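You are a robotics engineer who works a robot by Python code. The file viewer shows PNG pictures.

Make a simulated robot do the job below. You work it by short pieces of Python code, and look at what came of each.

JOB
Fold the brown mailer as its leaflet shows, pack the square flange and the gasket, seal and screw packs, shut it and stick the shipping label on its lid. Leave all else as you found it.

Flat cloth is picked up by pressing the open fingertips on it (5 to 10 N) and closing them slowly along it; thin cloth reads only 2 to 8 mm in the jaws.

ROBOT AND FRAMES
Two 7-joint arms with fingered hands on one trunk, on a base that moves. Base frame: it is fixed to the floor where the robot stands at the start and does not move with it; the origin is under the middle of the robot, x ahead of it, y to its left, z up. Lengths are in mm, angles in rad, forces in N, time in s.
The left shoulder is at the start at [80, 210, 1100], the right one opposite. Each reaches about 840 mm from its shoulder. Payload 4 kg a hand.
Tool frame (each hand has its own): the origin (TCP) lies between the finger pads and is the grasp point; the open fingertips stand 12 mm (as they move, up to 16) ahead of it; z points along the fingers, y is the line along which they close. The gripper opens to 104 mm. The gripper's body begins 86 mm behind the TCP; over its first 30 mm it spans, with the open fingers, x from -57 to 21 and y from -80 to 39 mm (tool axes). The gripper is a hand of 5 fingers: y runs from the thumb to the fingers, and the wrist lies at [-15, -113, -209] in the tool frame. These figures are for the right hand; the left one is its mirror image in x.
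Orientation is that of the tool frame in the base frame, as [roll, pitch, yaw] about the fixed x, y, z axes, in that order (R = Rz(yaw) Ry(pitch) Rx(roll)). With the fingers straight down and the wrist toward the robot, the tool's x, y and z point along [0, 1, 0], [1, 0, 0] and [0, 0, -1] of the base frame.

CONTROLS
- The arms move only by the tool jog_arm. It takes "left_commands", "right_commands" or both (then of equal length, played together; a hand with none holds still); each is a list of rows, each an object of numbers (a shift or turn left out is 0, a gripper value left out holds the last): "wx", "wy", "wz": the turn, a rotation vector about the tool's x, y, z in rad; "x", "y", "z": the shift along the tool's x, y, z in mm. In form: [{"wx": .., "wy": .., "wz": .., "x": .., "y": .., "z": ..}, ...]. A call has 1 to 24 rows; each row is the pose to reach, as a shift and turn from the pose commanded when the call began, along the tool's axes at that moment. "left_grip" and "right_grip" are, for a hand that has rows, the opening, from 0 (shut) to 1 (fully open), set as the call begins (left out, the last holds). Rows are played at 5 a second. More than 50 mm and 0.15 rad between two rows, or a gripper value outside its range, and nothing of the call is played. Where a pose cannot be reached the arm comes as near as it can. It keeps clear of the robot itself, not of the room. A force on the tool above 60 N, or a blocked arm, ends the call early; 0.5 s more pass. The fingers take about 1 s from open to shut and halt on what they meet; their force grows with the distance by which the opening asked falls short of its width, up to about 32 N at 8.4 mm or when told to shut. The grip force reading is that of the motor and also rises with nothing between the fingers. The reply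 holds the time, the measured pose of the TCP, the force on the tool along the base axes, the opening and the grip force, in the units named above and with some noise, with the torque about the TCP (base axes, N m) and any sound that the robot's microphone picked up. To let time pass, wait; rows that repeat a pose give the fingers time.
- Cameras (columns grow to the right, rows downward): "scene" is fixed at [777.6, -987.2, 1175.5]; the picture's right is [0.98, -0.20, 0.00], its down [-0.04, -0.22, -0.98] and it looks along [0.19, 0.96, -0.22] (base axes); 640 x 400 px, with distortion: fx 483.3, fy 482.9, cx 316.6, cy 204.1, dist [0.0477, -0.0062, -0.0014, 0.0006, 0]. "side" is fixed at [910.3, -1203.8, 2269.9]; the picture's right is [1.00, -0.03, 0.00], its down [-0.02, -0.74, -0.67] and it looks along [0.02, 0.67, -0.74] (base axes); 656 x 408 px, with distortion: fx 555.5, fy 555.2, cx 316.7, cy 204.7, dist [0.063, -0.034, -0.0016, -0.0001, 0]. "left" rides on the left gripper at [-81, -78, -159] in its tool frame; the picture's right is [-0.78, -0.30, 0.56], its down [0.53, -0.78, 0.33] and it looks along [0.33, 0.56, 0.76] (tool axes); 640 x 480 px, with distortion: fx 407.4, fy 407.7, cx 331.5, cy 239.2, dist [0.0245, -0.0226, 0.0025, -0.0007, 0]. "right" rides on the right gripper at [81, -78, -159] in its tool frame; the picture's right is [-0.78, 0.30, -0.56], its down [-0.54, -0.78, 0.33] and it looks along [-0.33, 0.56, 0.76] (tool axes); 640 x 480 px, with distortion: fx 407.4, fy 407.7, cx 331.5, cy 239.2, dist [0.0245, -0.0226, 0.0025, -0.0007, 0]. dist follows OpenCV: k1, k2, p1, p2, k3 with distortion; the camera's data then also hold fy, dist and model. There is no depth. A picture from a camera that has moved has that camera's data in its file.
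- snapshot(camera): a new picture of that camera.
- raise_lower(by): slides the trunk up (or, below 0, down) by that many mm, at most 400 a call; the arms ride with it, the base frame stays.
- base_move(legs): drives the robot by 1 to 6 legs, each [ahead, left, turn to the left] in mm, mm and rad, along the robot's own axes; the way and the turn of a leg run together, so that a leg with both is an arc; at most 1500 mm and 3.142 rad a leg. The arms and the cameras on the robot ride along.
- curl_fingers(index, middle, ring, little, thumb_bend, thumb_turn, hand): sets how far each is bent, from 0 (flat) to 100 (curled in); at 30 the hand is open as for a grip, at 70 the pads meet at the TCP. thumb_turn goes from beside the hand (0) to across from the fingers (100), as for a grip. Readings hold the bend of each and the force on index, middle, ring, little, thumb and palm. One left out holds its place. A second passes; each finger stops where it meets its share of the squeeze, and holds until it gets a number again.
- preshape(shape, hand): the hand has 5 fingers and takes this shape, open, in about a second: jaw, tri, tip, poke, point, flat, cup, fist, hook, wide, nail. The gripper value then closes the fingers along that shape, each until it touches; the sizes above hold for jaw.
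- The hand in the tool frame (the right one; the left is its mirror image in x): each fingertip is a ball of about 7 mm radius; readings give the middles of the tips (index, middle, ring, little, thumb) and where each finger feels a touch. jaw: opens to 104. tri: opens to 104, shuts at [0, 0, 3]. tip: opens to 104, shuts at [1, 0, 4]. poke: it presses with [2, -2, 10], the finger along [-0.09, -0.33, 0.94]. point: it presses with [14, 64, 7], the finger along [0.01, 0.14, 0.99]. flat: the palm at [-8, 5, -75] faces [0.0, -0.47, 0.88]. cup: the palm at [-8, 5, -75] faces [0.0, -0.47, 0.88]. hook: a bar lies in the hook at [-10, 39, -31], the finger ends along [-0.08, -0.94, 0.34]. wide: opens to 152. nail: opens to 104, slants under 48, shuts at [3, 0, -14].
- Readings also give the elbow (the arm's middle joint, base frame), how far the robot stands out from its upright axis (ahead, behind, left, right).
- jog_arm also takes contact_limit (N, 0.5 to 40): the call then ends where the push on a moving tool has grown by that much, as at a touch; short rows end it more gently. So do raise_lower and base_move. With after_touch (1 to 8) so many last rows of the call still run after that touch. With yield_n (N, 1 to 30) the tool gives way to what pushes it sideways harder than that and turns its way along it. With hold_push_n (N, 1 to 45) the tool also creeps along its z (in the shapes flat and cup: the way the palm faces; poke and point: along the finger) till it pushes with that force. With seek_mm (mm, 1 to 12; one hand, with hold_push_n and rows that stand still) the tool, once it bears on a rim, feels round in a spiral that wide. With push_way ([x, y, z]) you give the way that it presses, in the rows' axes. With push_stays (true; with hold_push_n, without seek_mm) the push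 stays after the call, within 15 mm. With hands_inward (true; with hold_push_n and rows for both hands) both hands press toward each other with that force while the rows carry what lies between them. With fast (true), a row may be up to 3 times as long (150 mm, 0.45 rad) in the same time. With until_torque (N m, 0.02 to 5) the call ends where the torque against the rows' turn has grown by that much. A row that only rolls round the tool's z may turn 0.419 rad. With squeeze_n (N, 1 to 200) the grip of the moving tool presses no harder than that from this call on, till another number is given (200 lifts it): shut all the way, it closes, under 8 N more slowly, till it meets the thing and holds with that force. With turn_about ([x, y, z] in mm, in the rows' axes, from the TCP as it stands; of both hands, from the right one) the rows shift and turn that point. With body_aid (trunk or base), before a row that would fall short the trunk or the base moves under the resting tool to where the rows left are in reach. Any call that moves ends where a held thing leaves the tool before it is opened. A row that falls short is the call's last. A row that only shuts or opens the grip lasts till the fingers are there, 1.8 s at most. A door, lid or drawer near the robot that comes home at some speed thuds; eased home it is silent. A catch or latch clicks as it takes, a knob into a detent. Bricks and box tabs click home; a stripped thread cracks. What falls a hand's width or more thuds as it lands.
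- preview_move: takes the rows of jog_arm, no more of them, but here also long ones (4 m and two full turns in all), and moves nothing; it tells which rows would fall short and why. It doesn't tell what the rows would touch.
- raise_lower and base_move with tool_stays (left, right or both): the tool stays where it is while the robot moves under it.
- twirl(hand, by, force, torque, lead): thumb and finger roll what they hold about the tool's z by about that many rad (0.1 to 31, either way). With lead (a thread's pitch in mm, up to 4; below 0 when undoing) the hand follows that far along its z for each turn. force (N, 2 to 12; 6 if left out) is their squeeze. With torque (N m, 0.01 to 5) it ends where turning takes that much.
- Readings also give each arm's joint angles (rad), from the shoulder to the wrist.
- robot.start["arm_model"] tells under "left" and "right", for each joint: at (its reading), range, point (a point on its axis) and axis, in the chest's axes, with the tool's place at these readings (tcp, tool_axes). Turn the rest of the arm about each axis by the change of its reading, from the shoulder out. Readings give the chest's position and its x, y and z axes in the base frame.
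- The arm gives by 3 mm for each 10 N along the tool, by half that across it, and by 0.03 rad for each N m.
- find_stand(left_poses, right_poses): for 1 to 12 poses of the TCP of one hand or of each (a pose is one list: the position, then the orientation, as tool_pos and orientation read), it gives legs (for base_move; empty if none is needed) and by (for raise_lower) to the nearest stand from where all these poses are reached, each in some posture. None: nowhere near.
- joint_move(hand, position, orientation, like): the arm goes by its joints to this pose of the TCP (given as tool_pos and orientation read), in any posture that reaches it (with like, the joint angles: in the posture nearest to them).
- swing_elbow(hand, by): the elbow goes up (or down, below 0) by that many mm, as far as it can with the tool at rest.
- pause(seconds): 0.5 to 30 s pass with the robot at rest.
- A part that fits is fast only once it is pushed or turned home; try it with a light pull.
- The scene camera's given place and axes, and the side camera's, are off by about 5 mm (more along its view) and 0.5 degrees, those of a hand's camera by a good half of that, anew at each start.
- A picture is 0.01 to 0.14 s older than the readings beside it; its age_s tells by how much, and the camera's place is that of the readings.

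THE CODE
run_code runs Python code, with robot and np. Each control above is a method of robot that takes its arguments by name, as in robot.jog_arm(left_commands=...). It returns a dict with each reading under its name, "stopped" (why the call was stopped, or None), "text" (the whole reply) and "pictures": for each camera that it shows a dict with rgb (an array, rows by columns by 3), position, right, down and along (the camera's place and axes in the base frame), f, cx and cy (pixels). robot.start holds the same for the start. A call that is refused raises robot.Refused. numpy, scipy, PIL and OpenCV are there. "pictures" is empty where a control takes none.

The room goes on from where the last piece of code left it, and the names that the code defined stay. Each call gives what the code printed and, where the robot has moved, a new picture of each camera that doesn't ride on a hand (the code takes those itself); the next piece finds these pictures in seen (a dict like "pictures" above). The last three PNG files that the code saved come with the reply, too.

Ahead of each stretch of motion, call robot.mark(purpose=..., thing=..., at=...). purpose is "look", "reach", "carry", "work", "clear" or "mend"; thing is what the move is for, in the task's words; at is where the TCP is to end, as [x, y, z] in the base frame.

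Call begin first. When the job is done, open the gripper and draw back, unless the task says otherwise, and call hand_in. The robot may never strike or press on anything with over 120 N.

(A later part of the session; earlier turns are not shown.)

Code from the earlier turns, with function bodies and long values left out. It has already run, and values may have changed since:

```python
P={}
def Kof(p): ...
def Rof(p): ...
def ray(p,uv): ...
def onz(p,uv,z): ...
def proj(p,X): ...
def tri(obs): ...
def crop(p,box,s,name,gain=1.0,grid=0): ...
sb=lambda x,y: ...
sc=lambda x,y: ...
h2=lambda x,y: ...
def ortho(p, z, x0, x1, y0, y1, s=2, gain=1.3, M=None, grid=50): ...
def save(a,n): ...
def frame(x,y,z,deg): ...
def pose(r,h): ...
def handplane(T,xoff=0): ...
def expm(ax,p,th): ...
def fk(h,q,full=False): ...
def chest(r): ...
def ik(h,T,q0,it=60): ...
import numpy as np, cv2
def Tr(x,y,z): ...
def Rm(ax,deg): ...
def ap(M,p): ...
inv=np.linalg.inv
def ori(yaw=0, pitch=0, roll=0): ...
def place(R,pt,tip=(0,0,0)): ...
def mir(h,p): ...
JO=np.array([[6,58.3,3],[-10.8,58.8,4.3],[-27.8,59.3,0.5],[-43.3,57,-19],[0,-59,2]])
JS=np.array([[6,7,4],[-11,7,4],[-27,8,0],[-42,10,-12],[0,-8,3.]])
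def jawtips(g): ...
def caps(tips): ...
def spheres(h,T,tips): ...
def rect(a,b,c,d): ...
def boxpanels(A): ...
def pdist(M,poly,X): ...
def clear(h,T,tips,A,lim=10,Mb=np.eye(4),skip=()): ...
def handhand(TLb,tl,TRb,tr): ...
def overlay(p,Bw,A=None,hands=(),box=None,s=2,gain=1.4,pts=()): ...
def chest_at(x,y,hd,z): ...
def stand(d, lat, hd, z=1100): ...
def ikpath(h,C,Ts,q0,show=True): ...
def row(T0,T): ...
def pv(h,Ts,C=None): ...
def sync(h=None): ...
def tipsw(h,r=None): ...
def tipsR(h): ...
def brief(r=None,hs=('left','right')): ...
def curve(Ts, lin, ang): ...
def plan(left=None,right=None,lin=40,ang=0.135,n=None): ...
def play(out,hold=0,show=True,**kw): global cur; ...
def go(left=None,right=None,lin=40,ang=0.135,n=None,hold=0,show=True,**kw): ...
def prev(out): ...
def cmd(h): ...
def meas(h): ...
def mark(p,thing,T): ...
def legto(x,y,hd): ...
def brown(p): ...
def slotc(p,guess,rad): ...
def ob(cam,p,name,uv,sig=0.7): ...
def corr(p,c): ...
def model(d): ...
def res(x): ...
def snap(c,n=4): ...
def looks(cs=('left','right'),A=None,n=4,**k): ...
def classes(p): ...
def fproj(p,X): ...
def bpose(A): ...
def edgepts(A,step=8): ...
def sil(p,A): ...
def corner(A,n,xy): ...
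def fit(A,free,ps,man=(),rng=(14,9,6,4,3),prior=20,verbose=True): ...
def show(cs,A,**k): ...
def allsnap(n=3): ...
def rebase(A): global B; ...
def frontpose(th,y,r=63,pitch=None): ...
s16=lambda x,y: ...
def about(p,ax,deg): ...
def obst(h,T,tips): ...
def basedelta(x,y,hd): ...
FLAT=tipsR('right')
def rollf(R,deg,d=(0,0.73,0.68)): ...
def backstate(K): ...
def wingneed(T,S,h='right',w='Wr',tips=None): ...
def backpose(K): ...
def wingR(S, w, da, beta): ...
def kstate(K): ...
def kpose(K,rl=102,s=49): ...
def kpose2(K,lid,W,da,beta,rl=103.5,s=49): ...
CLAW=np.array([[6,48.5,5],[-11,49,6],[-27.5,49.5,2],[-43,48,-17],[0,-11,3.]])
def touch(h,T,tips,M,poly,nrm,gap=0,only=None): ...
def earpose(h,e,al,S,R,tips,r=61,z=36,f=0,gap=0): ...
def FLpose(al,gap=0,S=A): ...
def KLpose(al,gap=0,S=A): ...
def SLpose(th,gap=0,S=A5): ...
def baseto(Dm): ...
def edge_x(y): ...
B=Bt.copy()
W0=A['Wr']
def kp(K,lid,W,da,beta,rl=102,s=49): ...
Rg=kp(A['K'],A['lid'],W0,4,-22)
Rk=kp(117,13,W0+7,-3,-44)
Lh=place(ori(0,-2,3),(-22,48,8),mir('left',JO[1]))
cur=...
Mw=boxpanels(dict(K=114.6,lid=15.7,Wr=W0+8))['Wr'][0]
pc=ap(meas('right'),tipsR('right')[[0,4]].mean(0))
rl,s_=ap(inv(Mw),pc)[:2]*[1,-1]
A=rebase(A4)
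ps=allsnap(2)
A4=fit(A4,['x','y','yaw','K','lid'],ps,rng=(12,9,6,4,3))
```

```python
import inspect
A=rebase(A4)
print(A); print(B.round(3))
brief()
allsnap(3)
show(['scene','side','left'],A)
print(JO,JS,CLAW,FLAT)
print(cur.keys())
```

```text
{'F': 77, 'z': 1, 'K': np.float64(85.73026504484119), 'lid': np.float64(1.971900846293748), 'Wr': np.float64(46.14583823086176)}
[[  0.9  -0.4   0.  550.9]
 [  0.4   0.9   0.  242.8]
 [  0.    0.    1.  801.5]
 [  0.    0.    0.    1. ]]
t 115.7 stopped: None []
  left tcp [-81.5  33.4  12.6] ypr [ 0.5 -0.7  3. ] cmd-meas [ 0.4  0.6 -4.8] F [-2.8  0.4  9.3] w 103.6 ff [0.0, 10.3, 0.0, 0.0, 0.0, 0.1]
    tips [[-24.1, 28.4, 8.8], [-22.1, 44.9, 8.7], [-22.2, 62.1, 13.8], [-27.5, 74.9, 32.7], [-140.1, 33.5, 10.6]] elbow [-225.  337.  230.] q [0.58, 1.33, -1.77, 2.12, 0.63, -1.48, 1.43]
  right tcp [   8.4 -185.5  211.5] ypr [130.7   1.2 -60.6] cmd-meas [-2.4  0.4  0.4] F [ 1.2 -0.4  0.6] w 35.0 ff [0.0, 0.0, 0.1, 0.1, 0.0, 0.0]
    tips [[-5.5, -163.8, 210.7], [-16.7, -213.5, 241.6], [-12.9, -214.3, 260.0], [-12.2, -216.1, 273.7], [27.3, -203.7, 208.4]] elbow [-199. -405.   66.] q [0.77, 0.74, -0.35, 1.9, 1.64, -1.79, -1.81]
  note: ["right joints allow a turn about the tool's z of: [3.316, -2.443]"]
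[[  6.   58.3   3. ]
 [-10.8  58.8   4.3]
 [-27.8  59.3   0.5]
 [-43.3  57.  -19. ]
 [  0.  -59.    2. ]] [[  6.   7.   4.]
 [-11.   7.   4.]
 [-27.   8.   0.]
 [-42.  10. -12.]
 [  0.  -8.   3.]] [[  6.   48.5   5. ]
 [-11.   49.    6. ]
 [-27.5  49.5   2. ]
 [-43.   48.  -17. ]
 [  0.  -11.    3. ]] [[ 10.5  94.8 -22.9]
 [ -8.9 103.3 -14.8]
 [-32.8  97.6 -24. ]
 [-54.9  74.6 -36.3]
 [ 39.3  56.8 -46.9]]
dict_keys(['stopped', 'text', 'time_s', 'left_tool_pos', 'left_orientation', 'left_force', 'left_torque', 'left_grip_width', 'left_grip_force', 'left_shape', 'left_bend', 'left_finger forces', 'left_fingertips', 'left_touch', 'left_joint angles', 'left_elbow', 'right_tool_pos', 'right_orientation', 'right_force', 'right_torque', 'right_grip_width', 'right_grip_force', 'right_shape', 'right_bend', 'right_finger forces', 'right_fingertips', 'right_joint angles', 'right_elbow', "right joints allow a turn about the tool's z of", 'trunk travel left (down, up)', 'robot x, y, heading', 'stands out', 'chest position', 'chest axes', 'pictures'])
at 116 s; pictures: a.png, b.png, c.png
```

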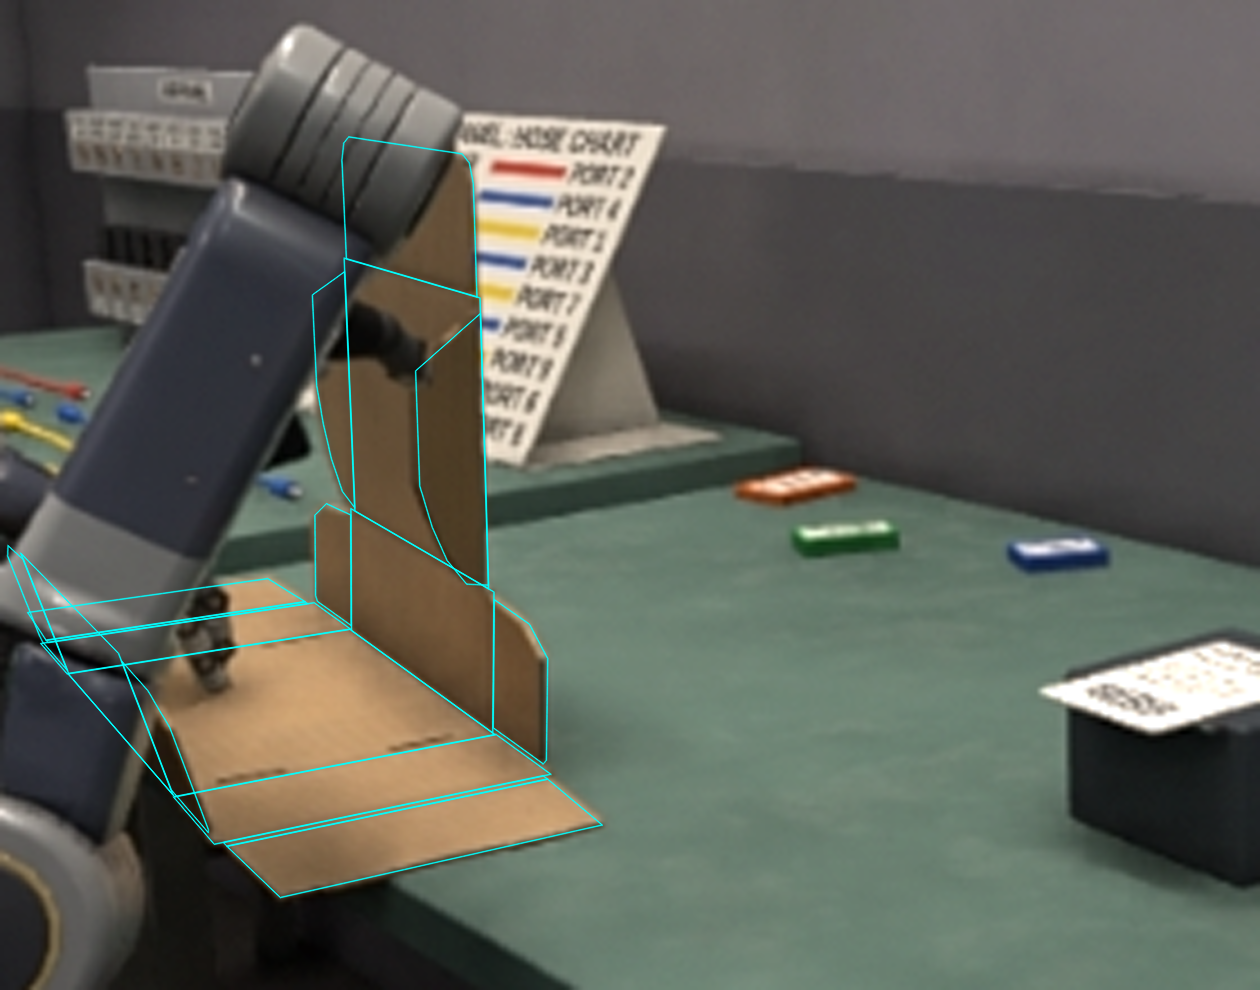

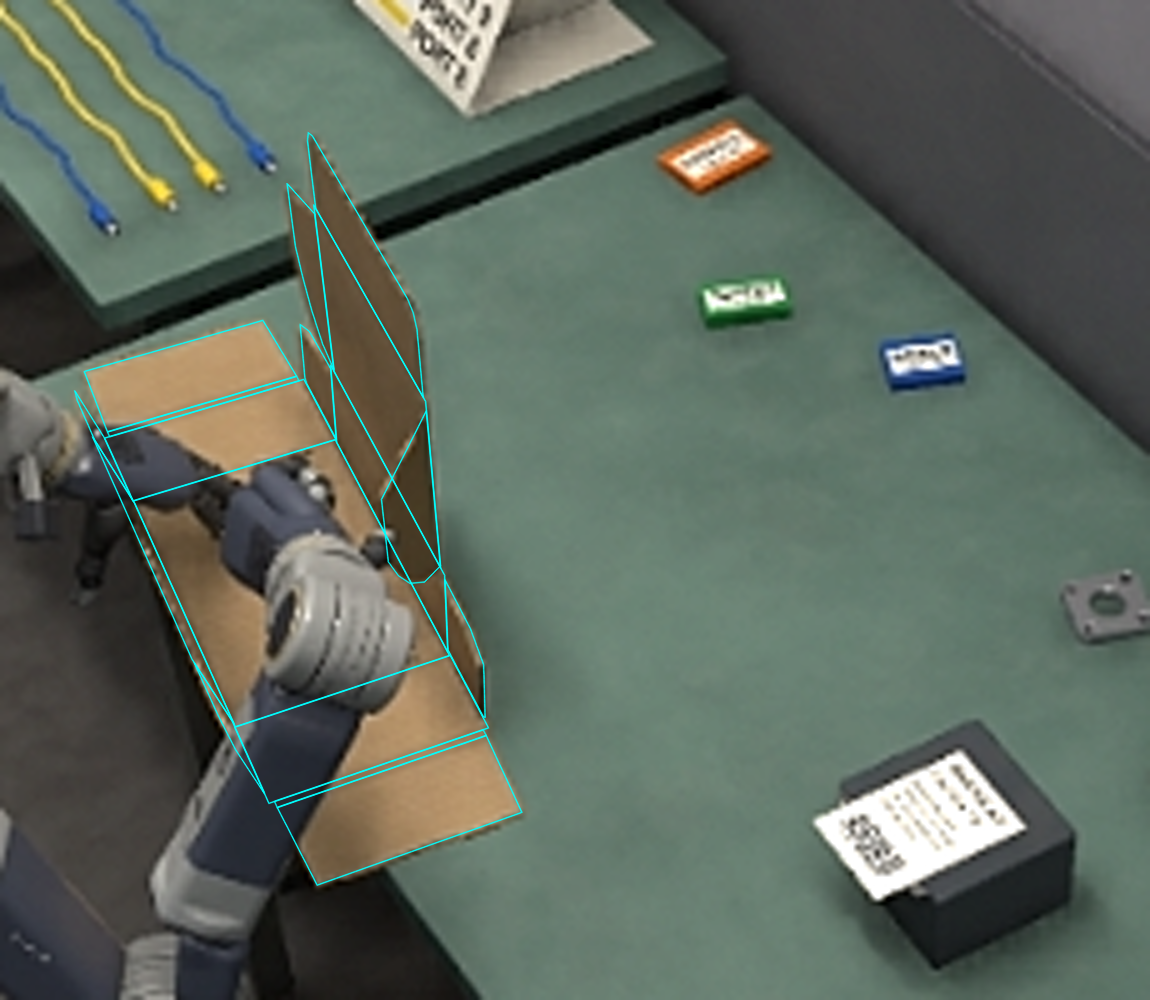

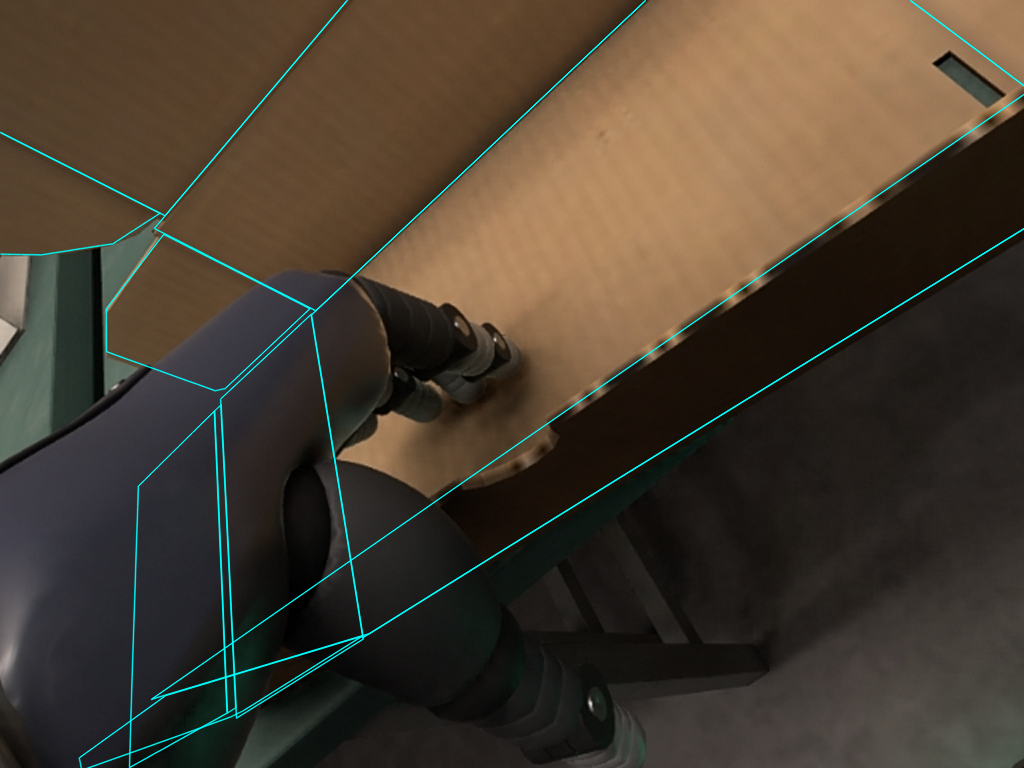

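```python
import dis,io,contextlib
np.set_printoptions(precision=1,suppress=True,linewidth=200)
for tp,nm in ((JO,'JO'),(jawtips(0.44),'g.44'),(CLAW,'CLAW')):
    S_,R_,N_=spheres('right',np.eye(4),tp)
    print(nm)
    seen_=set()
    for s,r,n in zip(S_,R_,N_):
        if nm=='JO' or n.startswith(('index','thumb','i','t')): print('  ',n,s.round(0),r)
for k,(M,poly) in boxpanels(A).items(): print(k,poly.round(1).tolist())
print([ (h,[ (j['range']) for j in robot.start['arm_model'][h]['joints']]) if 'joints' in robot.start['arm_model'][h] else robot.start['arm_model'][h] for h in ('left',)])
print(cur['left_bend'],cur['right_bend'])
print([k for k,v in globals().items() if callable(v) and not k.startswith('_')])
```

```text
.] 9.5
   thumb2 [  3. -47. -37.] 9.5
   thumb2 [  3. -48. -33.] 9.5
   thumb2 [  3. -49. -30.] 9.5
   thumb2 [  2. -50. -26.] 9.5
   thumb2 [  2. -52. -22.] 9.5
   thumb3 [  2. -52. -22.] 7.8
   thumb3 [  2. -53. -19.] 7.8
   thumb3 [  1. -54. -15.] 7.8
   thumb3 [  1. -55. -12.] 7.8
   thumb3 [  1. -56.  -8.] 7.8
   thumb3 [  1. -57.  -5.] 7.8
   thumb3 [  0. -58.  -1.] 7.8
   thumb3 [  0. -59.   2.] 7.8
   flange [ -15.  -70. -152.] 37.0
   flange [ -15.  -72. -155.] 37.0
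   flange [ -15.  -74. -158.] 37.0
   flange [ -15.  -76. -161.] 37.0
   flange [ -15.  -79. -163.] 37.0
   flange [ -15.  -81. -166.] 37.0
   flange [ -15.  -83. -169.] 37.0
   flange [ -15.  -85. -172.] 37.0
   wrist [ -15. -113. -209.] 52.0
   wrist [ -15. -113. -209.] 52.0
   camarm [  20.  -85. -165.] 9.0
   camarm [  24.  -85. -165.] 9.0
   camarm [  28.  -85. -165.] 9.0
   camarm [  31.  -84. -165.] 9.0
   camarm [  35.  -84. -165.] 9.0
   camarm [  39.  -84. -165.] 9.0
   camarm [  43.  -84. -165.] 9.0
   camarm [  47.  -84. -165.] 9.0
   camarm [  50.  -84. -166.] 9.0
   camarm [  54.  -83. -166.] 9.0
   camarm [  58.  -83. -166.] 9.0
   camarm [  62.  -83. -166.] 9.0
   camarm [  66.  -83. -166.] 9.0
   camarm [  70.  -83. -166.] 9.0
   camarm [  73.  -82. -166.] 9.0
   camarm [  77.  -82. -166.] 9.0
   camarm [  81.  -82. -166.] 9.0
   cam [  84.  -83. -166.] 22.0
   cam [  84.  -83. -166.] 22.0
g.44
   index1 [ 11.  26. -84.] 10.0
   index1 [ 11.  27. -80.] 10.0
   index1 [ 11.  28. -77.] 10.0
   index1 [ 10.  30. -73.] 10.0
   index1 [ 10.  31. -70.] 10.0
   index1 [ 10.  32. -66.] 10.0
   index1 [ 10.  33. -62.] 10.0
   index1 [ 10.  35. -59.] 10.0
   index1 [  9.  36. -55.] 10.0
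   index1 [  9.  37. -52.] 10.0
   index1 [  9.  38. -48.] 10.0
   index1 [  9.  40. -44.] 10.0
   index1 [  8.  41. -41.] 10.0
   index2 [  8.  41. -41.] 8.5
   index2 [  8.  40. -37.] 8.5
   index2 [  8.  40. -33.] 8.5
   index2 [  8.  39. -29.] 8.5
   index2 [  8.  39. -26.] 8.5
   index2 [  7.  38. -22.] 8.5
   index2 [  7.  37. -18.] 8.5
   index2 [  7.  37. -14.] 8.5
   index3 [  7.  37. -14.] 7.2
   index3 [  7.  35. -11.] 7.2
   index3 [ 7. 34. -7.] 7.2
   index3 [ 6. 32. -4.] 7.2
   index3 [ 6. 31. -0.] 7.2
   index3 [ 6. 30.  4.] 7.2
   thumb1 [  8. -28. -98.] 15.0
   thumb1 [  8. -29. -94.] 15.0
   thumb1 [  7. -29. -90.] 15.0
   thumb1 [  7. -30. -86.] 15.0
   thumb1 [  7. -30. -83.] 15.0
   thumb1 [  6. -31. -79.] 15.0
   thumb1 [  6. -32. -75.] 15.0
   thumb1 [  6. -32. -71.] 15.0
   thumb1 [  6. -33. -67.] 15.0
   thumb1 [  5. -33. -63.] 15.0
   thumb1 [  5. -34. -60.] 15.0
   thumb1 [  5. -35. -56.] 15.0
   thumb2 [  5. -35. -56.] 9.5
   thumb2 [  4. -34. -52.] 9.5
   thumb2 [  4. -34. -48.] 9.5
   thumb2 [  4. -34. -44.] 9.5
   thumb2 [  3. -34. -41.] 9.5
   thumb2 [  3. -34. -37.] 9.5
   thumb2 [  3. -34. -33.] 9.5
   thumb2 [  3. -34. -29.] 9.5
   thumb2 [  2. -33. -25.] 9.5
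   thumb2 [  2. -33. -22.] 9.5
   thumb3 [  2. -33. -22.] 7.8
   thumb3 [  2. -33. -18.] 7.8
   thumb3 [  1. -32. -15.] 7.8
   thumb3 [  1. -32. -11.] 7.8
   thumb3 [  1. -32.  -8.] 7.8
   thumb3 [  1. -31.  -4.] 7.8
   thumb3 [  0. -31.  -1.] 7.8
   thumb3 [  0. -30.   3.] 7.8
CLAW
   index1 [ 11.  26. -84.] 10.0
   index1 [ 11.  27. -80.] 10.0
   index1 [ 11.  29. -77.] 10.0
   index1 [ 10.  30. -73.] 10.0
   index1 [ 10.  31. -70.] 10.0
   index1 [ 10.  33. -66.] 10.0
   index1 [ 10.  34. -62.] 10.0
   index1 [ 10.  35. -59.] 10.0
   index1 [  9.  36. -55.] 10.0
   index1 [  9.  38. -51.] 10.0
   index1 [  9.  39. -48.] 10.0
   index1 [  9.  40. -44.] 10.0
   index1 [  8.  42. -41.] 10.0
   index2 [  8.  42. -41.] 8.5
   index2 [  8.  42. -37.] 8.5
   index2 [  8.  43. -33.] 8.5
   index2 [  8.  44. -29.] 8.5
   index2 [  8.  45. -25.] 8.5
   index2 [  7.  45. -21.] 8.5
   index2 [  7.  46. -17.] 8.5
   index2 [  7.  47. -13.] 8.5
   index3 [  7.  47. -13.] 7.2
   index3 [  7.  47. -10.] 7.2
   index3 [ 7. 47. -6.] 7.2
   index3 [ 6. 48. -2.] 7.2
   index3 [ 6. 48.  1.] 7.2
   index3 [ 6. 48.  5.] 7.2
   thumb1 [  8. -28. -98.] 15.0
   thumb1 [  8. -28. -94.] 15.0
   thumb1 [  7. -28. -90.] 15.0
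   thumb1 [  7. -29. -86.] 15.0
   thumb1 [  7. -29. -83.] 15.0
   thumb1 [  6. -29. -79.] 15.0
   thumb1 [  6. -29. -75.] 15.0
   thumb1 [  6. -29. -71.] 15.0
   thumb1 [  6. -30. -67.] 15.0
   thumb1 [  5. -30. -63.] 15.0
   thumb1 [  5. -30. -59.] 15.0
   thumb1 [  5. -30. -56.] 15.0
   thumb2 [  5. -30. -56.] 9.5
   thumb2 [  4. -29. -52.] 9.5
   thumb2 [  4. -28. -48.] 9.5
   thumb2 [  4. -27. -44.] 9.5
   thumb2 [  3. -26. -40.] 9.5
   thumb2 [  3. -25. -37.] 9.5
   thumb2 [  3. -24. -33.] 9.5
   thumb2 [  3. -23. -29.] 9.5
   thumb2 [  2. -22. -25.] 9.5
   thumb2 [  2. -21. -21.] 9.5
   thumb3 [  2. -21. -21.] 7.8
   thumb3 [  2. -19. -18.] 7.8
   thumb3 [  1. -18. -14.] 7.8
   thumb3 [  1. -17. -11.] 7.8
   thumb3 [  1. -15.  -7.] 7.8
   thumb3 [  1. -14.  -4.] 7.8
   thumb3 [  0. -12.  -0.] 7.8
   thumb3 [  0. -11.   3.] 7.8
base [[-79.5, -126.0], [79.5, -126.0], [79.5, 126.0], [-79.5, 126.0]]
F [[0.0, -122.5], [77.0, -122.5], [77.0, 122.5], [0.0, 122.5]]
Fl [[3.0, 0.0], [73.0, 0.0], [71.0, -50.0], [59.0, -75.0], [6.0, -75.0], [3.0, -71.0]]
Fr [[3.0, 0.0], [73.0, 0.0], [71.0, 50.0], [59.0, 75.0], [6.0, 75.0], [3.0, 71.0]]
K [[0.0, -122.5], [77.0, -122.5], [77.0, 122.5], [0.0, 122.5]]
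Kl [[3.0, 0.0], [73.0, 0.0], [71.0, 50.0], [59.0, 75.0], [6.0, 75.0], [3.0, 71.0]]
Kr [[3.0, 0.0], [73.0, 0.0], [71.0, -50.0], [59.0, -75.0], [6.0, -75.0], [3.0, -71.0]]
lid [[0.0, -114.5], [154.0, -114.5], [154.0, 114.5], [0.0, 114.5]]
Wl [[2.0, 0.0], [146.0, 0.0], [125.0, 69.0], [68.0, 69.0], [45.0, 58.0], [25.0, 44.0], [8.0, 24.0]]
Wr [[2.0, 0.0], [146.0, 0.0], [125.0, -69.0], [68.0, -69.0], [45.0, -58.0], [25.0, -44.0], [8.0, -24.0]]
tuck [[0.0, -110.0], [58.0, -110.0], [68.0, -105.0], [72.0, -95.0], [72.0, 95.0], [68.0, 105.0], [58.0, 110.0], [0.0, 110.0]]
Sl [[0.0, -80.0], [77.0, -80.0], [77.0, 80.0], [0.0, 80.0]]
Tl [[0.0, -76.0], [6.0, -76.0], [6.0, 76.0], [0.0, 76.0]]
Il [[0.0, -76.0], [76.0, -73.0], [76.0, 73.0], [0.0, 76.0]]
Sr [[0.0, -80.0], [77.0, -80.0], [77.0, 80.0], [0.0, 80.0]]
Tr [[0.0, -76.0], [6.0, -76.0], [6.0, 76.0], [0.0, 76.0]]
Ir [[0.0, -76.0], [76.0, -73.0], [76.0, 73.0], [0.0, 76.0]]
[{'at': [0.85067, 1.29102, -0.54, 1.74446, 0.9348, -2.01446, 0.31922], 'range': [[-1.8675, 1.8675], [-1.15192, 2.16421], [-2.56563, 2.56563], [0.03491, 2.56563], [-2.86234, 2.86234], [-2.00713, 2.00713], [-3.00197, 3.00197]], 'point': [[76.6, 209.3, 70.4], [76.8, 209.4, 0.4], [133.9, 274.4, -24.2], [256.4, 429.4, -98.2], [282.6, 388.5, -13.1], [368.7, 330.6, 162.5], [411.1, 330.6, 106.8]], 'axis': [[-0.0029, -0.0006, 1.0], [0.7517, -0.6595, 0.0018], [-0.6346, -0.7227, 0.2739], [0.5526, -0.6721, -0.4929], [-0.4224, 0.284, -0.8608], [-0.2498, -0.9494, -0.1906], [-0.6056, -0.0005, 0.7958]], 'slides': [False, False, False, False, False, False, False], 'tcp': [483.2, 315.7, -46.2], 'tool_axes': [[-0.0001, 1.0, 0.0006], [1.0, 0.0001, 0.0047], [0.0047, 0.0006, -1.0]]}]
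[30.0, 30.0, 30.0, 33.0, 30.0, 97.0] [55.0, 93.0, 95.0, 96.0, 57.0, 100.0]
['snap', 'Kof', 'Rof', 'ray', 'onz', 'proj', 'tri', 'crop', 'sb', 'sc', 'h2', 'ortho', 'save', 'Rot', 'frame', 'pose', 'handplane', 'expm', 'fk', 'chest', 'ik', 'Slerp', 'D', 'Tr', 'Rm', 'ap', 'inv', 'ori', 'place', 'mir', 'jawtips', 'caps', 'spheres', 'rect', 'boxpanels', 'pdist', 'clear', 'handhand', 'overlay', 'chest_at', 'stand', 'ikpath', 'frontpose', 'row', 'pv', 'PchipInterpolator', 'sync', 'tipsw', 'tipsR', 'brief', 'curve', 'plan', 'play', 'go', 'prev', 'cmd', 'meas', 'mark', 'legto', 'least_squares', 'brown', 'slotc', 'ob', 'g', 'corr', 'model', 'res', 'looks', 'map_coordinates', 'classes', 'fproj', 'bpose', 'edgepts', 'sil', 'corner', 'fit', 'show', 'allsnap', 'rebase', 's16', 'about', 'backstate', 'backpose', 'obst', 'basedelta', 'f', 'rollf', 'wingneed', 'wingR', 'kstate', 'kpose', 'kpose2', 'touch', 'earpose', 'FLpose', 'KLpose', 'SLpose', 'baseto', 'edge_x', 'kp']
at 116 s; pictures: none, as the robot has not moved
```

```python
import time
def mind(h,T,tips,S,skip=()):
    Sp,Rr,N=spheres(h,T,tips); best=(1e9,None,None)
    for k,(M,poly) in boxpanels(S).items():
        if k in skip: continue
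        d=pdist(M,poly,Sp)-Rr; i=d.argmin()
        if d[i]<best[0]: best=(round(float(d[i]),1),k,N[i])
    i=(Sp[:,2]-Rr+1.5+1000*(Sp[:,0]+Rr<edge_x(Sp[:,1]))).argmin(); dz=Sp[i,2]-Rr[i]+1.5
    if Sp[i,0]+Rr[i]>=edge_x(Sp[i,1]) and dz<best[0]: best=(round(float(dz),1),'table',N[i])
    return best
t0=time.time()
for al in (0,30,60,90,118):
    print('al',al)
    res_=[]
    for yw in (5,20,35,50,65,80):
        for pt in (0,15,30):
            for rl in (-10,0,15,30):
                T=earpose('right','Kr',al,A,ori(yw,pt,rl),CLAW,r=62,z=34)
                m=mind('right',T,CLAW,{**A,'Kr':al},skip=('Kr',))
                M,poly=boxpanels({**A,'Kr':al})['Kr']; Sp,Rr,N=spheres('right',T,CLAW); i=(pdist(M,poly,Sp)-Rr).argmin()
                res_.append((m[0],yw,pt,rl,m[1:],N[i],ap(inv(M),Sp[i]).round(0).tolist()))
    res_.sort(key=lambda r:-r[0])
    for r in res_[:7]: print('  ',r)
print(time.time()-t0)
```

```text
al 0
   (25.7, 80, 0, -10, ('table', 'index3'), 'index2', [66.0, -65.0, -9.0])
   (25.6, 50, 0, -10, ('table', 'index3'), 'index2', [70.0, -61.0, -9.0])
   (25.6, 65, 0, -10, ('table', 'index3'), 'index2', [70.0, -63.0, -8.0])
   (25.2, 80, 0, 0, ('table', 'middle3'), 'index2', [64.0, -66.0, -9.0])
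   (25.1, 65, 0, 0, ('table', 'middle3'), 'index2', [68.0, -65.0, -9.0])
   (25.0, 20, 0, 0, ('table', 'middle3'), 'index2', [68.0, -62.0, -9.0])
   (25.0, 35, 0, 0, ('table', 'middle3'), 'index2', [68.0, -63.0, -9.0])
al 30
   (27.0, 80, 0, -10, ('Sr', 'index3'), 'index2', [63.0, -69.0, -9.0])
   (26.3, 65, 0, -10, ('Wr', 'palm'), 'index2', [66.0, -69.0, -9.0])
   (26.3, 80, 0, 0, ('Sr', 'middle3'), 'index2', [64.0, -67.0, -9.0])
   (26.2, 65, 0, 0, ('Sr', 'middle3'), 'index2', [64.0, -67.0, -9.0])
   (25.6, 50, 0, 0, ('Wr', 'palm'), 'index2', [64.0, -67.0, -9.0])
   (22.1, 65, 0, 15, ('Sr', 'middle3'), 'index3', [34.0, -62.0, -8.0])
   (22.1, 80, 0, 15, ('Sr', 'middle3'), 'index3', [34.0, -62.0, -8.0])
al 60
   (23.6, 5, 0, 15, ('Wr', 'palm'), 'index3', [34.0, -62.0, -8.0])
   (22.5, 20, 0, 15, ('Wr', 'palm'), 'index3', [34.0, -62.0, -8.0])
   (21.1, 35, 0, 15, ('Wr', 'palm'), 'index3', [34.0, -62.0, -8.0])
   (19.4, 50, 0, 15, ('Wr', 'palm'), 'index3', [34.0, -62.0, -8.0])
   (17.4, 65, 0, 15, ('Wr', 'palm'), 'index3', [34.0, -62.0, -8.0])
   (16.3, 80, 15, -10, ('Ir', 'thumb3'), 'index3', [34.0, -62.0, -8.0])
   (16.2, 65, 15, -10, ('Ir', 'thumb3'), 'index2', [50.0, -71.0, -9.0])
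al 90
   (23.4, 5, 0, 15, ('Wr', 'palm'), 'index3', [34.0, -62.0, -8.0])
   (19.2, 5, 0, 0, ('Wr', 'middle1'), 'index2', [64.0, -68.0, -9.0])
   (18.6, 5, 0, -10, ('Wr', 'middle1'), 'index2', [63.0, -69.0, -9.0])
   (17.4, 20, 0, -10, ('Wr', 'ring1'), 'index2', [63.0, -70.0, -9.0])
   (17.2, 35, 15, -10, ('Sr', 'thumb3'), 'index2', [50.0, -71.0, -10.0])
   (16.5, 50, 15, -10, ('Wr', 'ring1'), 'index3', [34.0, -62.0, -8.0])
   (16.3, 35, 15, 0, ('Sr', 'thumb3'), 'index3', [34.0, -62.0, -8.0])
al 118
   (21.0, 5, 0, 15, ('Wr', 'middle1'), 'index3', [34.0, -62.0, -8.0])
   (20.4, 5, 0, -10, ('Wr', 'little1'), 'index2', [63.0, -71.0, -9.0])
   (20.4, 5, 0, 0, ('Wr', 'ring1'), 'index2', [52.0, -65.0, -10.0])
   (16.0, 20, 15, 0, ('base', 'thumb3'), 'index3', [34.0, -62.0, -8.0])
   (15.9, 5, 0, 30, ('Sr', 'ring3'), 'index3', [34.0, -62.0, -8.0])
   (14.4, 20, 15, 15, ('base', 'thumb3'), 'index3', [34.0, -62.0, -8.0])
   (14.4, 35, 15, -10, ('Wr', 'little1'), 'index3', [34.0, -62.0, -8.0])
9.841898679733276
at 116 s; pictures: none, as the robot has not moved
```

```python
G1=0.46; T1=jawtips(G1); print(T1)
def sgn(h): return 1 if h=='right' else -1
def Fear(h,al,S,gap=0,tips=T1,yw=(10,35),pt=(15,15),rl=(8,8),z=36):
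    s=sgn(h); e='F'+h[0]; I=lambda v: np.interp(al,[0,116],v)
    return earpose(h,e,al,S,ori(s*I(yw),I(pt),s*I(rl)),tips,r=I((64,56)),z=z,f=4,gap=gap)
def Kear(h,al,S,gap=0,tips=T1,z=38):
    s=sgn(h); e='K'+h[0]; I=lambda v,x=(0,116): np.interp(al,x,v)
    return earpose(h,e,al,S,ori(s*I((8,15,45),(0,30,116)),I((0,5,18),(0,60,116)),s*I((16,16,10),(0,60,116))),tips,r=I((65,59)),z=z,f=0,gap=gap)
def contact(h,T,tips,S,e):
    M,poly=boxpanels(S)[e]; Sp,Rr,N=spheres(h,T,tips); i=(pdist(M,poly,Sp)-Rr).argmin(); return N[i],ap(inv(M),Sp[i]).round(0).tolist()
for al in (0,20,40,60,80,100,116):
    S={**A,'F':81,'Fr':al}; T=Fear('right',al,S); print('F',al,T[:3,3],mind('right',T,T1,S,skip=('Fr',)),contact('right',T,T1,S,'Fr'),handhand(meas('left'),JO,T,T1))
for al in (0,20,40,60,80,100,116):
    S={**A,'F':82,'Fr':90,'Kr':al}; T=Kear('right',al,S); print('K',al,T[:3,3],mind('right',T,T1,S,skip=('Kr',)),contact('right',T,T1,S,'Kr'),handhand(meas('left'),JO,T,T1))
```

```text
[[  6.   30.6   3.5]
 [-10.9  30.8   4.1]
 [-27.4  31.6   0.2]
 [-42.6  31.6 -15.2]
 [  0.  -31.5   2.5]]
F 0 [ -64.5 -182.2   43.8] (28.1, 'Sr', 'thumb3') ('thumb3', [36.0, 64.0, -9.0]) (50.2, 'cam', 'cam')
F 20 [ -43.2 -177.8   47.2] (28.8, 'Sr', 'thumb3') ('thumb3', [36.0, 63.0, -9.0]) (50.9, 'cam', 'cam')
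F 40 [ -24.6 -166.4   50.2] (26.6, 'Wr', 'middle1') ('thumb3', [36.0, 61.0, -9.0]) (48.8, 'cam', 'cam')
F 60 [ -10.7 -149.3   52.6] (9.5, 'Wr', 'middle1') ('thumb3', [36.0, 60.0, -9.0]) (43.8, 'cam', 'cam')
F 80 [  -3.2 -128.5   53.9] (-0.7, 'Wr', 'ring1') ('thumb3', [36.0, 58.0, -9.0]) (36.1, 'cam', 'cam')
F 100 [  -2.6 -106.5   54.2] (0.9, 'Wr', 'little1') ('thumb3', [36.0, 57.0, -9.0]) (26.2, 'cam', 'cam')
F 116 [ -7.  -89.6  53.6] (13.2, 'Wr', 'palm') ('thumb3', [36.0, 56.0, -9.0]) (17.6, 'cam', 'cam')
K 0 [  61.1 -198.9   38. ] (24.6, 'table', 'ring3') ('index3', [38.0, -65.0, -8.0]) (140.3, 'cam', 'cam')
K 20 [  39.8 -199.2   38.8] (24.8, 'Ir', 'ring3') ('index3', [38.0, -64.0, -8.0]) (126.4, 'cam', 'cam')
K 40 [  21.3 -192.6   39.4] (25.6, 'Wr', 'palm') ('index3', [38.0, -63.0, -8.0]) (115.3, 'cam', 'cam')
K 60 [   8.2 -180.3   39.7] (13.8, 'Wr', 'palm') ('index3', [38.0, -62.0, -8.0]) (108.0, 'cam', 'cam')
K 80 [   1.8 -163.6   38.1] (9.4, 'Wr', 'palm') ('index3', [38.0, -61.0, -8.0]) (95.5, 'cam', 'cam')
K 100 [   2.8 -146.    36. ] (1.4, 'Wr', 'palm') ('index2', [57.0, -58.0, -9.0]) (89.9, 'cam', 'cam')
K 116 [   8.8 -131.3   34. ] (-5.6, 'Wr', 'palm') ('middle2', [57.0, -40.0, -10.0]) (89.4, 'cam', 'cam')
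at 116 s; pictures: none, as the robot has not moved
```

```python
G1=0.40; T1=jawtips(G1)
import itertools
out_=[]
for y1,p1,r1 in itertools.product((5,20,35),(20,28,36),(0,8,16)):
    ms=[];hh=[]
    for al in (60,80,100,116):
        S={**A,'F':83,'Fr':al}; T=earpose('right','Fr',al,S,ori(np.interp(al,[0,116],[10,y1]),np.interp(al,[0,60],[15,p1]),r1),T1,r=np.interp(al,[0,116],(64,56)),z=32,f=4)
        ms.append(mind('right',T,T1,S,skip=('Fr',))); hh.append(handhand(meas('left'),JO,T,T1)[0])
    out_.append((min(ms),min(hh),y1,p1,r1,contact('right',T,T1,S,'Fr')))
for o in sorted(out_,key=lambda o:-min(o[0][0],o[1]-5))[:8]: print(o)
out_=[]
for y1,p1,r1 in itertools.product((15,25,35,45),(10,18,26),(10,18,26)):
    ms=[]
    for al in (80,100,116):
        S={**A,'F':83,'Fr':90,'Kr':al}; T=earpose('right','Kr',al,S,ori(np.interp(al,[0,116],[8,y1]),np.interp(al,[0,30,100],[0,0,p1]),np.interp(al,[0,116],[16,r1])),T1,r=np.interp(al,[0,116],(65,59)),z=36,f=0)
        ms.append(mind('right',T,T1,S,skip=('Kr',)))
    out_.append((min(ms),y1,p1,r1,contact('right',T,T1,S,'Kr')))
for o in sorted(out_,key=lambda o:-o[0][0])[:10]: print(o)
```

```text
((12.6, 'F', 'thumb1'), 29.3, 20, 36, 16, ('thumb3', [32.0, 56.0, -9.0]))
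((12.5, 'Wr', 'little1'), 46.1, 35, 36, 8, ('thumb3', [32.0, 56.0, -9.0]))
((9.7, 'F', 'thumb1'), 32.8, 35, 36, 0, ('thumb1', [80.0, 22.0, -14.0]))
((8.7, 'Wr', 'ring1'), 16.8, 20, 28, 16, ('thumb3', [32.0, 56.0, -9.0]))
((9.8, 'F', 'thumb1'), 13.6, 20, 36, 8, ('thumb1', [80.0, 22.0, -14.0]))
((8.4, 'Wr', 'little1'), 64.7, 35, 36, 16, ('thumb3', [32.0, 56.0, -9.0]))
((13.0, 'Wr', 'little1'), 12.6, 35, 28, 0, ('thumb2', [53.0, 44.0, -10.0]))
((6.6, 'Wr', 'little1'), 30.2, 35, 28, 8, ('thumb3', [32.0, 56.0, -9.0]))
((6.0, 'Sr', 'thumb3'), 35, 26, 18, ('index3', [36.0, -59.0, -8.0]))
((5.3, 'Wr', 'ring1'), 35, 26, 10, ('index3', [36.0, -59.0, -8.0]))
((5.2, 'Sr', 'thumb3'), 35, 26, 26, ('index3', [36.0, -59.0, -8.0]))
((1.4, 'Fr', 'thumb3'), 25, 18, 10, ('index2', [55.0, -58.0, -10.0]))
((0.5, 'Fr', 'thumb3'), 25, 18, 18, ('index3', [36.0, -59.0, -8.0]))
((0.4, 'Wr', 'ring1'), 35, 18, 10, ('index2', [55.0, -58.0, -10.0]))
((0.2, 'Fr', 'thumb3'), 25, 18, 26, ('index3', [36.0, -59.0, -8.0]))
((0.0, 'Wr', 'ring1'), 45, 26, 10, ('index3', [36.0, -59.0, -8.0]))
((-0.3, 'Wr', 'palm'), 45, 26, 18, ('middle2', [53.0, -38.0, -9.0]))
((-0.6, 'Fr', 'thumb3'), 25, 26, 10, ('index3', [36.0, -59.0, -8.0]))
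at 116 s; pictures: none, as the robot has not moved
```

```python
G1=0.44; T1=jawtips(G1)
def flapstate(h,th,ph):
    # th: outer wall angle; ph: total roll-over angle (shared by the two top creases)
    return {'S'+h[0]:th,'I'+h[0]:ph}
M,poly=boxpanels({'Sl':90,'Il':90})['Il']; print(M.round(2)); M,poly=boxpanels({'Sl':90,'Il':180})['Il']; print(M.round(2)); print(boxpanels({'Sl':90,'Il':180})['Tl'][0].round(2))
M,poly=boxpanels({'Sr':90,'Ir':180})['Ir']; print(M.round(2))
M,poly=boxpanels({})['Il']; print(M.round(2))
```

```text
[[ -0.   -1.    0.    0. ]
 [ -1.    0.    0.  121.8]
 [  0.    0.   -1.   80.2]
 [  0.    0.    0.    1. ]]
[[ -0.  -1.   0.   0.]
 [ -0.   0.   1. 120.]
 [ -1.   0.  -0.  76.]
 [  0.   0.   0.   1.]]
[[ -0.  -1.  -0.   0.]
 [ -1.   0.  -0. 126.]
 [  0.   0.  -1.  76.]
 [  0.   0.   0.   1.]]
[[  -0.    1.    0.    0.]
 [   0.    0.   -1. -120.]
 [  -1.    0.   -0.   76.]
 [   0.    0.    0.    1.]]
[[  0.  -1.   0.   0.]
 [  1.   0.   0. 209.]
 [  0.   0.   1.  -1.]
 [  0.   0.   0.   1.]]
at 116 s; pictures: none, as the robot has not moved
```

```python
def flappose(h,th,ph,S,R,x,rho,tips,gap=0,f=0):
    s=-sgn(h); M,poly=boxpanels({**S,'S'+h[0]:th,'I'+h[0]:ph})['I'+h[0]]
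    T=place(R,ap(M,[rho,-s*x,-8.5-gap]),mir(h,tips[f]))
    return touch(h,T,tips,M,poly,M[:3,2],gap,only=('index','middle','ring','little'))
def raisepose(h,th,S,gap=0,tips=T1):
    s=-sgn(h); I=lambda v: np.interp(th,[0,30,60,90],v)
    return flappose(h,th,I((0,8,8,8)),S,ori(-s*I((15,30,55,80)),I((80,72,60,50))),I((-63,-60,-53,-47)),34,tips,gap)
def rollpose(h,ph,S,gap=0,tips=T1,th=91):
    s=-sgn(h); I=lambda v: np.interp(ph,[8,45,90,120,135],v)
    return flappose(h,th,ph,S,ori(-s*I((80,88,90,90,90)),I((50,48,37,28,20))),I((-47,-45,-45,-45,-45)),I((34,35,36,37,37)),tips,gap)
Sx={'F':86,'K':86,'lid':2,'Wr':46,'Fl':90,'Kl':90,'Fr':90,'Kr':90,'z':1}
edge_real=edge_x
edge_x=lambda y: -50+0*np.asarray(y)
def tipB(h,T,tips,i): return ap(T,mir(h,tips[i]))
PL=[]
for th in (0,15,30,45,60,75,90):
    T=raisepose('left',th,Sx); S={**Sx,'Sl':th,'Il':8 if th else 0}; PL.append(T)
    print('th',th,tipB('left',T,T1,0),tipB('left',T,T1,4),mind('left',T,T1,S,skip=('Il',)),contact('left',T,T1,S,'Il'))
for ph in (25,45,70,90,105,120,135):
    T=rollpose('left',ph,Sx); S={**Sx,'Sl':91,'Il':ph}; PL.append(T)
    print('ph',ph,tipB('left',T,T1,0),tipB('left',T,T1,4),mind('left',T,T1,S,skip=('Il',)),contact('left',T,T1,S,'Il'))
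edge_x=edge_real
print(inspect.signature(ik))
```

```text
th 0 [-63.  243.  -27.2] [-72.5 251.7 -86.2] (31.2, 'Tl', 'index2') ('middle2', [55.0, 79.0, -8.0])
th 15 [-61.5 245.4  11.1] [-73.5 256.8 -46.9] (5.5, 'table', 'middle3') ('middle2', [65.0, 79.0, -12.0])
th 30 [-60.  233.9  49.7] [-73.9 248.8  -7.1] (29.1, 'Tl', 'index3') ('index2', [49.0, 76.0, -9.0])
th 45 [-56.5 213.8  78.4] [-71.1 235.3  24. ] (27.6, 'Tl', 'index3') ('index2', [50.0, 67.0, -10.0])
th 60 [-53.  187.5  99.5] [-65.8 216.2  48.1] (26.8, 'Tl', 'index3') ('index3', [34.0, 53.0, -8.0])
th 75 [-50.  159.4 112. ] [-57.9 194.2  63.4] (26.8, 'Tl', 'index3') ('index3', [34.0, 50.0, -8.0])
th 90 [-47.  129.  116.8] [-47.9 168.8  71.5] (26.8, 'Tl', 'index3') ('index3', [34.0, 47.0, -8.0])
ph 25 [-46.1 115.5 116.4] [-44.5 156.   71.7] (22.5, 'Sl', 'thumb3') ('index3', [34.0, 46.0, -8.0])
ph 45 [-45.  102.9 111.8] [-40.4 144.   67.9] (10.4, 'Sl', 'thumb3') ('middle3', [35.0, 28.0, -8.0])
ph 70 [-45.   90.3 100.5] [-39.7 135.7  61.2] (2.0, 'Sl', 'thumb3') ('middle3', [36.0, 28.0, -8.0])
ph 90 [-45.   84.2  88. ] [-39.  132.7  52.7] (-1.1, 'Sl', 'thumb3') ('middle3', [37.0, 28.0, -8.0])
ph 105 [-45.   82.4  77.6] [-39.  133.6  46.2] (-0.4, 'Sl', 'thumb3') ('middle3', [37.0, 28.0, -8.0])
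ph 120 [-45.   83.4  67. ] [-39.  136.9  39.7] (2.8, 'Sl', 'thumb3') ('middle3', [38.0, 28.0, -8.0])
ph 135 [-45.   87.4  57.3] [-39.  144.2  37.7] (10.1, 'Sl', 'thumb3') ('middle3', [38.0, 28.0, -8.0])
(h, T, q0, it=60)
at 116 s; pictures: none, as the robot has not moved
```

```python
print('edge',edge_x(0),edge_x(255),edge_x(-255), np.rad2deg(np.arctan2(B[1,0],B[0,0])))
Bp=B@frame(-21,-3,0,8.9)
x0,y0,h0=cur['robot x, y, heading']; print(x0,y0,np.rad2deg(h0), ap(inv(Bp),[x0,y0,0]))
def ikrun(h,Bx,C,Ts,q0):
    q=np.array(q0); o=[]
    for T in Ts:
        q,e,a=ik(h,inv(C)@Bx@T,q); F,p,_=fk(h,q,True); o.append((q.copy(),e,a,ap(C,p[3]),ap(C,p[5])))
    return o
def ikshow(h,Bx,C,Ts,q0,idx=None):
    o=ikrun(h,Bx,C,Ts,q0)
    for i,(q,e,a,el,wr) in enumerate(o):
        if idx is None or i in idx or e>2: print('  ',i,np.round(q,2).tolist(),'err %.0f %.2f'%(e,a),'elbowB',ap(inv(Bx),el).round(0),'wrist/chest',ap(inv(C),wr).round(0))
    return o[-1][0]
for back in (80,110,140):
    C=frame(x0-back*np.cos(h0),y0-back*np.sin(h0),1100,np.rad2deg(h0)); print('back',back,ap(inv(Bp),C[:3,3]))
    ikshow('left',Bp,C,[place(ori(0,0),(-60,150,40)),place(ori(-15,40),(-80,240,20))]+PL,cur['left_joint angles'],idx=(0,2,4,6,8,12,15))
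```

```text
edge -71.37770457749916 -111.35330793046282 -31.402101224535485 24.134825674322727
165.1 -38.4 34.434763487362474 [-455.5  -25.8 -801.5]
back 80 [-535.5  -27.7  298.5]
   0 [0.92, 1.42, -1.68, 1.98, 0.81, -1.23, 1.17] err 0 0.00 elbowB [-305.  435.  258.] wrist/chest [367. 184. -49.]
   2 [1.31, 0.88, -2.57, 1.12, -1.95, -1.52, 3.0] err 0 0.00 elbowB [-418.  421.  120.] wrist/chest [ 260.  345. -429.]
   3 [1.36, 1.07, -2.57, 1.36, -1.97, -1.36, 3.0] err 9 0.05 elbowB [-424.  452.  169.] wrist/chest [ 265.  363. -369.]
   4 [1.33, 1.25, -2.57, 1.55, -1.93, -1.26, 3.0] err 17 0.08 elbowB [-413.  470.  222.] wrist/chest [ 273.  368. -312.]
   5 [1.24, 1.45, -2.57, 1.7, -1.88, -1.16, 3.0] err 34 0.17 elbowB [-385.  473.  280.] wrist/chest [ 288.  363. -257.]
   6 [1.13, 1.61, -2.57, 1.8, -1.84, -1.08, 3.0] err 51 0.26 elbowB [-354.  462.  328.] wrist/chest [ 304.  349. -215.]
   7 [1.02, 1.71, -2.57, 1.84, -1.84, -1.03, 3.0] err 69 0.35 elbowB [-324.  443.  359.] wrist/chest [ 321.  330. -189.]
   8 [0.9, 1.79, -2.57, 1.85, -1.87, -0.97, 3.0] err 85 0.43 elbowB [-297.  420.  381.] wrist/chest [ 339.  308. -171.]
   9 [0.85, 1.8, -2.57, 1.85, -1.87, -0.96, 3.0] err 88 0.45 elbowB [-288.  412.  383.] wrist/chest [ 345.  298. -169.]
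   10 [0.81, 1.8, -2.57, 1.83, -1.9, -0.95, 3.0] err 92 0.48 elbowB [-277.  404.  383.] wrist/chest [ 353.  288. -169.]
   11 [0.76, 1.84, -2.57, 1.85, -1.86, -0.85, 3.0] err 88 0.47 elbowB [-271.  392.  396.] wrist/chest [ 356.  278. -158.]
   12 [0.73, 1.87, -2.57, 1.86, -1.84, -0.77, 3.0] err 86 0.46 elbowB [-266.  384.  404.] wrist/chest [ 360.  270. -151.]
   13 [0.7, 1.9, -2.57, 1.87, -1.82, -0.7, 3.0] err 83 0.45 elbowB [-263.  377.  411.] wrist/chest [ 362.  265. -145.]
   14 [0.68, 1.92, -2.57, 1.88, -1.8, -0.62, 3.0] err 81 0.44 elbowB [-261.  371.  418.] wrist/chest [ 364.  260. -139.]
   15 [0.64, 1.98, -2.57, 1.9, -1.75, -0.49, 3.0] err 78 0.42 elbowB [-260.  358.  434.] wrist/chest [ 366.  250. -124.]
back 110 [-565.5  -28.4  298.5]
   0 [0.86, 1.43, -1.66, 1.87, 0.84, -1.19, 1.11] err 0 0.00 elbowB [-322.  426.  260.] wrist/chest [397. 184. -49.]
   2 [1.64, 0.54, -2.06, 1.05, 0.41, 1.18, 0.19] err 0 0.00 elbowB [-525.  344.   47.] wrist/chest [ 290.  345. -430.]
   4 [1.61, 0.89, -2.09, 1.37, 0.41, 0.94, 0.44] err 0 0.00 elbowB [-526.  421.  118.] wrist/chest [ 312.  396. -319.]
   6 [1.3, 1.3, -2.06, 1.36, 0.37, 1.0, 0.83] err 0 0.00 elbowB [-438.  470.  228.] wrist/chest [ 394.  428. -216.]
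   8 [0.92, 1.49, -2.07, 1.08, 0.27, 1.29, 1.09] err 0 0.00 elbowB [-331.  435.  285.] wrist/chest [ 505.  400. -155.]
   12 [0.7, 1.57, -2.13, 1.0, 0.16, 1.28, 1.16] err 0 0.00 elbowB [-281.  395.  311.] wrist/chest [ 550.  342. -127.]
   15 [0.64, 1.72, -2.24, 1.09, 0.05, 1.11, 1.26] err 0 0.00 elbowB [-272.  376.  358.] wrist/chest [549. 310. -90.]
back 140 [-595.5  -29.2  298.5]
   0 [0.81, 1.44, -1.65, 1.75, 0.88, -1.16, 1.06] err 0 0.00 elbowB [-339.  416.  262.] wrist/chest [427. 184. -49.]
   2 [1.54, 0.35, -1.63, 0.97, -0.01, 1.13, 0.41] err 0 0.00 elbowB [-542.  286.   17.] wrist/chest [ 320.  345. -430.]
   4 [1.6, 0.65, -1.75, 1.29, -0.09, 0.89, 0.77] err 0 0.00 elbowB [-552.  364.   62.] wrist/chest [ 342.  396. -319.]
   6 [1.27, 1.07, -1.73, 1.25, -0.09, 0.99, 1.14] err 0 0.00 elbowB [-471.  442.  158.] wrist/chest [ 424.  428. -216.]
   8 [0.87, 1.3, -1.72, 0.92, -0.12, 1.33, 1.3] err 0 0.00 elbowB [-358.  421.  223.] wrist/chest [ 535.  400. -155.]
   12 [0.66, 1.4, -1.79, 0.81, -0.21, 1.37, 1.34] err 0 0.00 elbowB [-307.  386.  253.] wrist/chest [ 580.  342. -127.]
   15 [0.64, 1.53, -1.9, 0.92, -0.34, 1.22, 1.45] err 0 0.00 elbowB [-298.  381.  295.] wrist/chest [579. 310. -90.]
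at 116 s; pictures: none, as the robot has not moved
```

```python
robot.mark(purpose='reach',thing='right ears of the mailer',at=ap(B,[-90,-205,210]).round(0).tolist())
cur=robot.base_move(legs=[[-105,0,0]],tool_stays='left'); print(cur['stopped'])
cur=robot.preshape(shape='poke',hand='right'); sync(); brief()
print(cur['robot x, y, heading'],cur['chest position'])
POKE=np.array(tipsR('right')); print(POKE, cur['right_bend'])
allsnap(3)
A2=fit(A,['x','y','yaw','K','lid','Wr'],[P['scene'],P['side']]); print(A2)
show(['scene','side','right'],A2)
```

```text
None
t 120.5 stopped: None []
  left tcp [-80.8  31.6  13.1] ypr [ 0.5 -0.6  3.2] cmd-meas [0. 0. 0.] F [-0.2 -0.2  0.7] w 103.6 ff [0.1, 0.4, 0.0, 0.1, 0.0, 0.0]
    tips [[-23.4, 26.6, 9.4], [-22.3, 42.6, 9.1], [-21.5, 60.3, 14.5], [-26.4, 73.0, 32.2], [-139.4, 31.6, 10.9]] elbow [-322.  308.  241.] q [0.53, 1.38, -1.68, 1.76, 0.75, -1.27, 1.18]
  right tcp [ -97.  -206.7  210.3] ypr [130.7   1.2 -60.6] cmd-meas [0. 0. 0.] F [-0.3 -0.6  0.2] w 0.3 ff [0.1, 0.0, 0.0, 0.1, 0.0, 0.0]
    tips [[-97.3, -200.8, 206.8], [-119.2, -231.2, 238.6], [-114.8, -232.2, 256.3], [-114.5, -235.1, 271.2], [-126.9, -231.6, 221.1]] elbow [-305. -421.   65.] q [0.77, 0.74, -0.35, 1.9, 1.64, -1.79, -1.81]
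[77.0, -98.7, 0.596] [79.1, -99.5, 1097.7]
[[  1.4   4.6   4.8]
 [ -8.6  -3.5 -42.5]
 [-25.5  -6.8 -48.9]
 [-37.7  -8.9 -57.7]
 [  9.7   0.8 -39.3]] [70.0, 90.0, 91.0, 93.0, 100.0, 95.0]
fit {'x': '-0.4(0.2)', 'y': '0.3(0.6)', 'yaw': '0.1(0.1)', 'K': '86.3(0.3)', 'lid': '1.1(0.4)', 'Wr': '18.5(0.5)'} n [207, 190] med 0.58
{'F': 77, 'z': 1, 'K': np.float64(86.33079639909637), 'lid': np.float64(1.0566623526446328), 'Wr': np.float64(18.50939084081363), 'x': np.float64(-0.3676130243914721), 'y': np.float64(0.34360966288689143), 'yaw': np.float64(0.05078698823252145)}
at 121 s; pictures: scene, side, a.png, b.png, c.png
```

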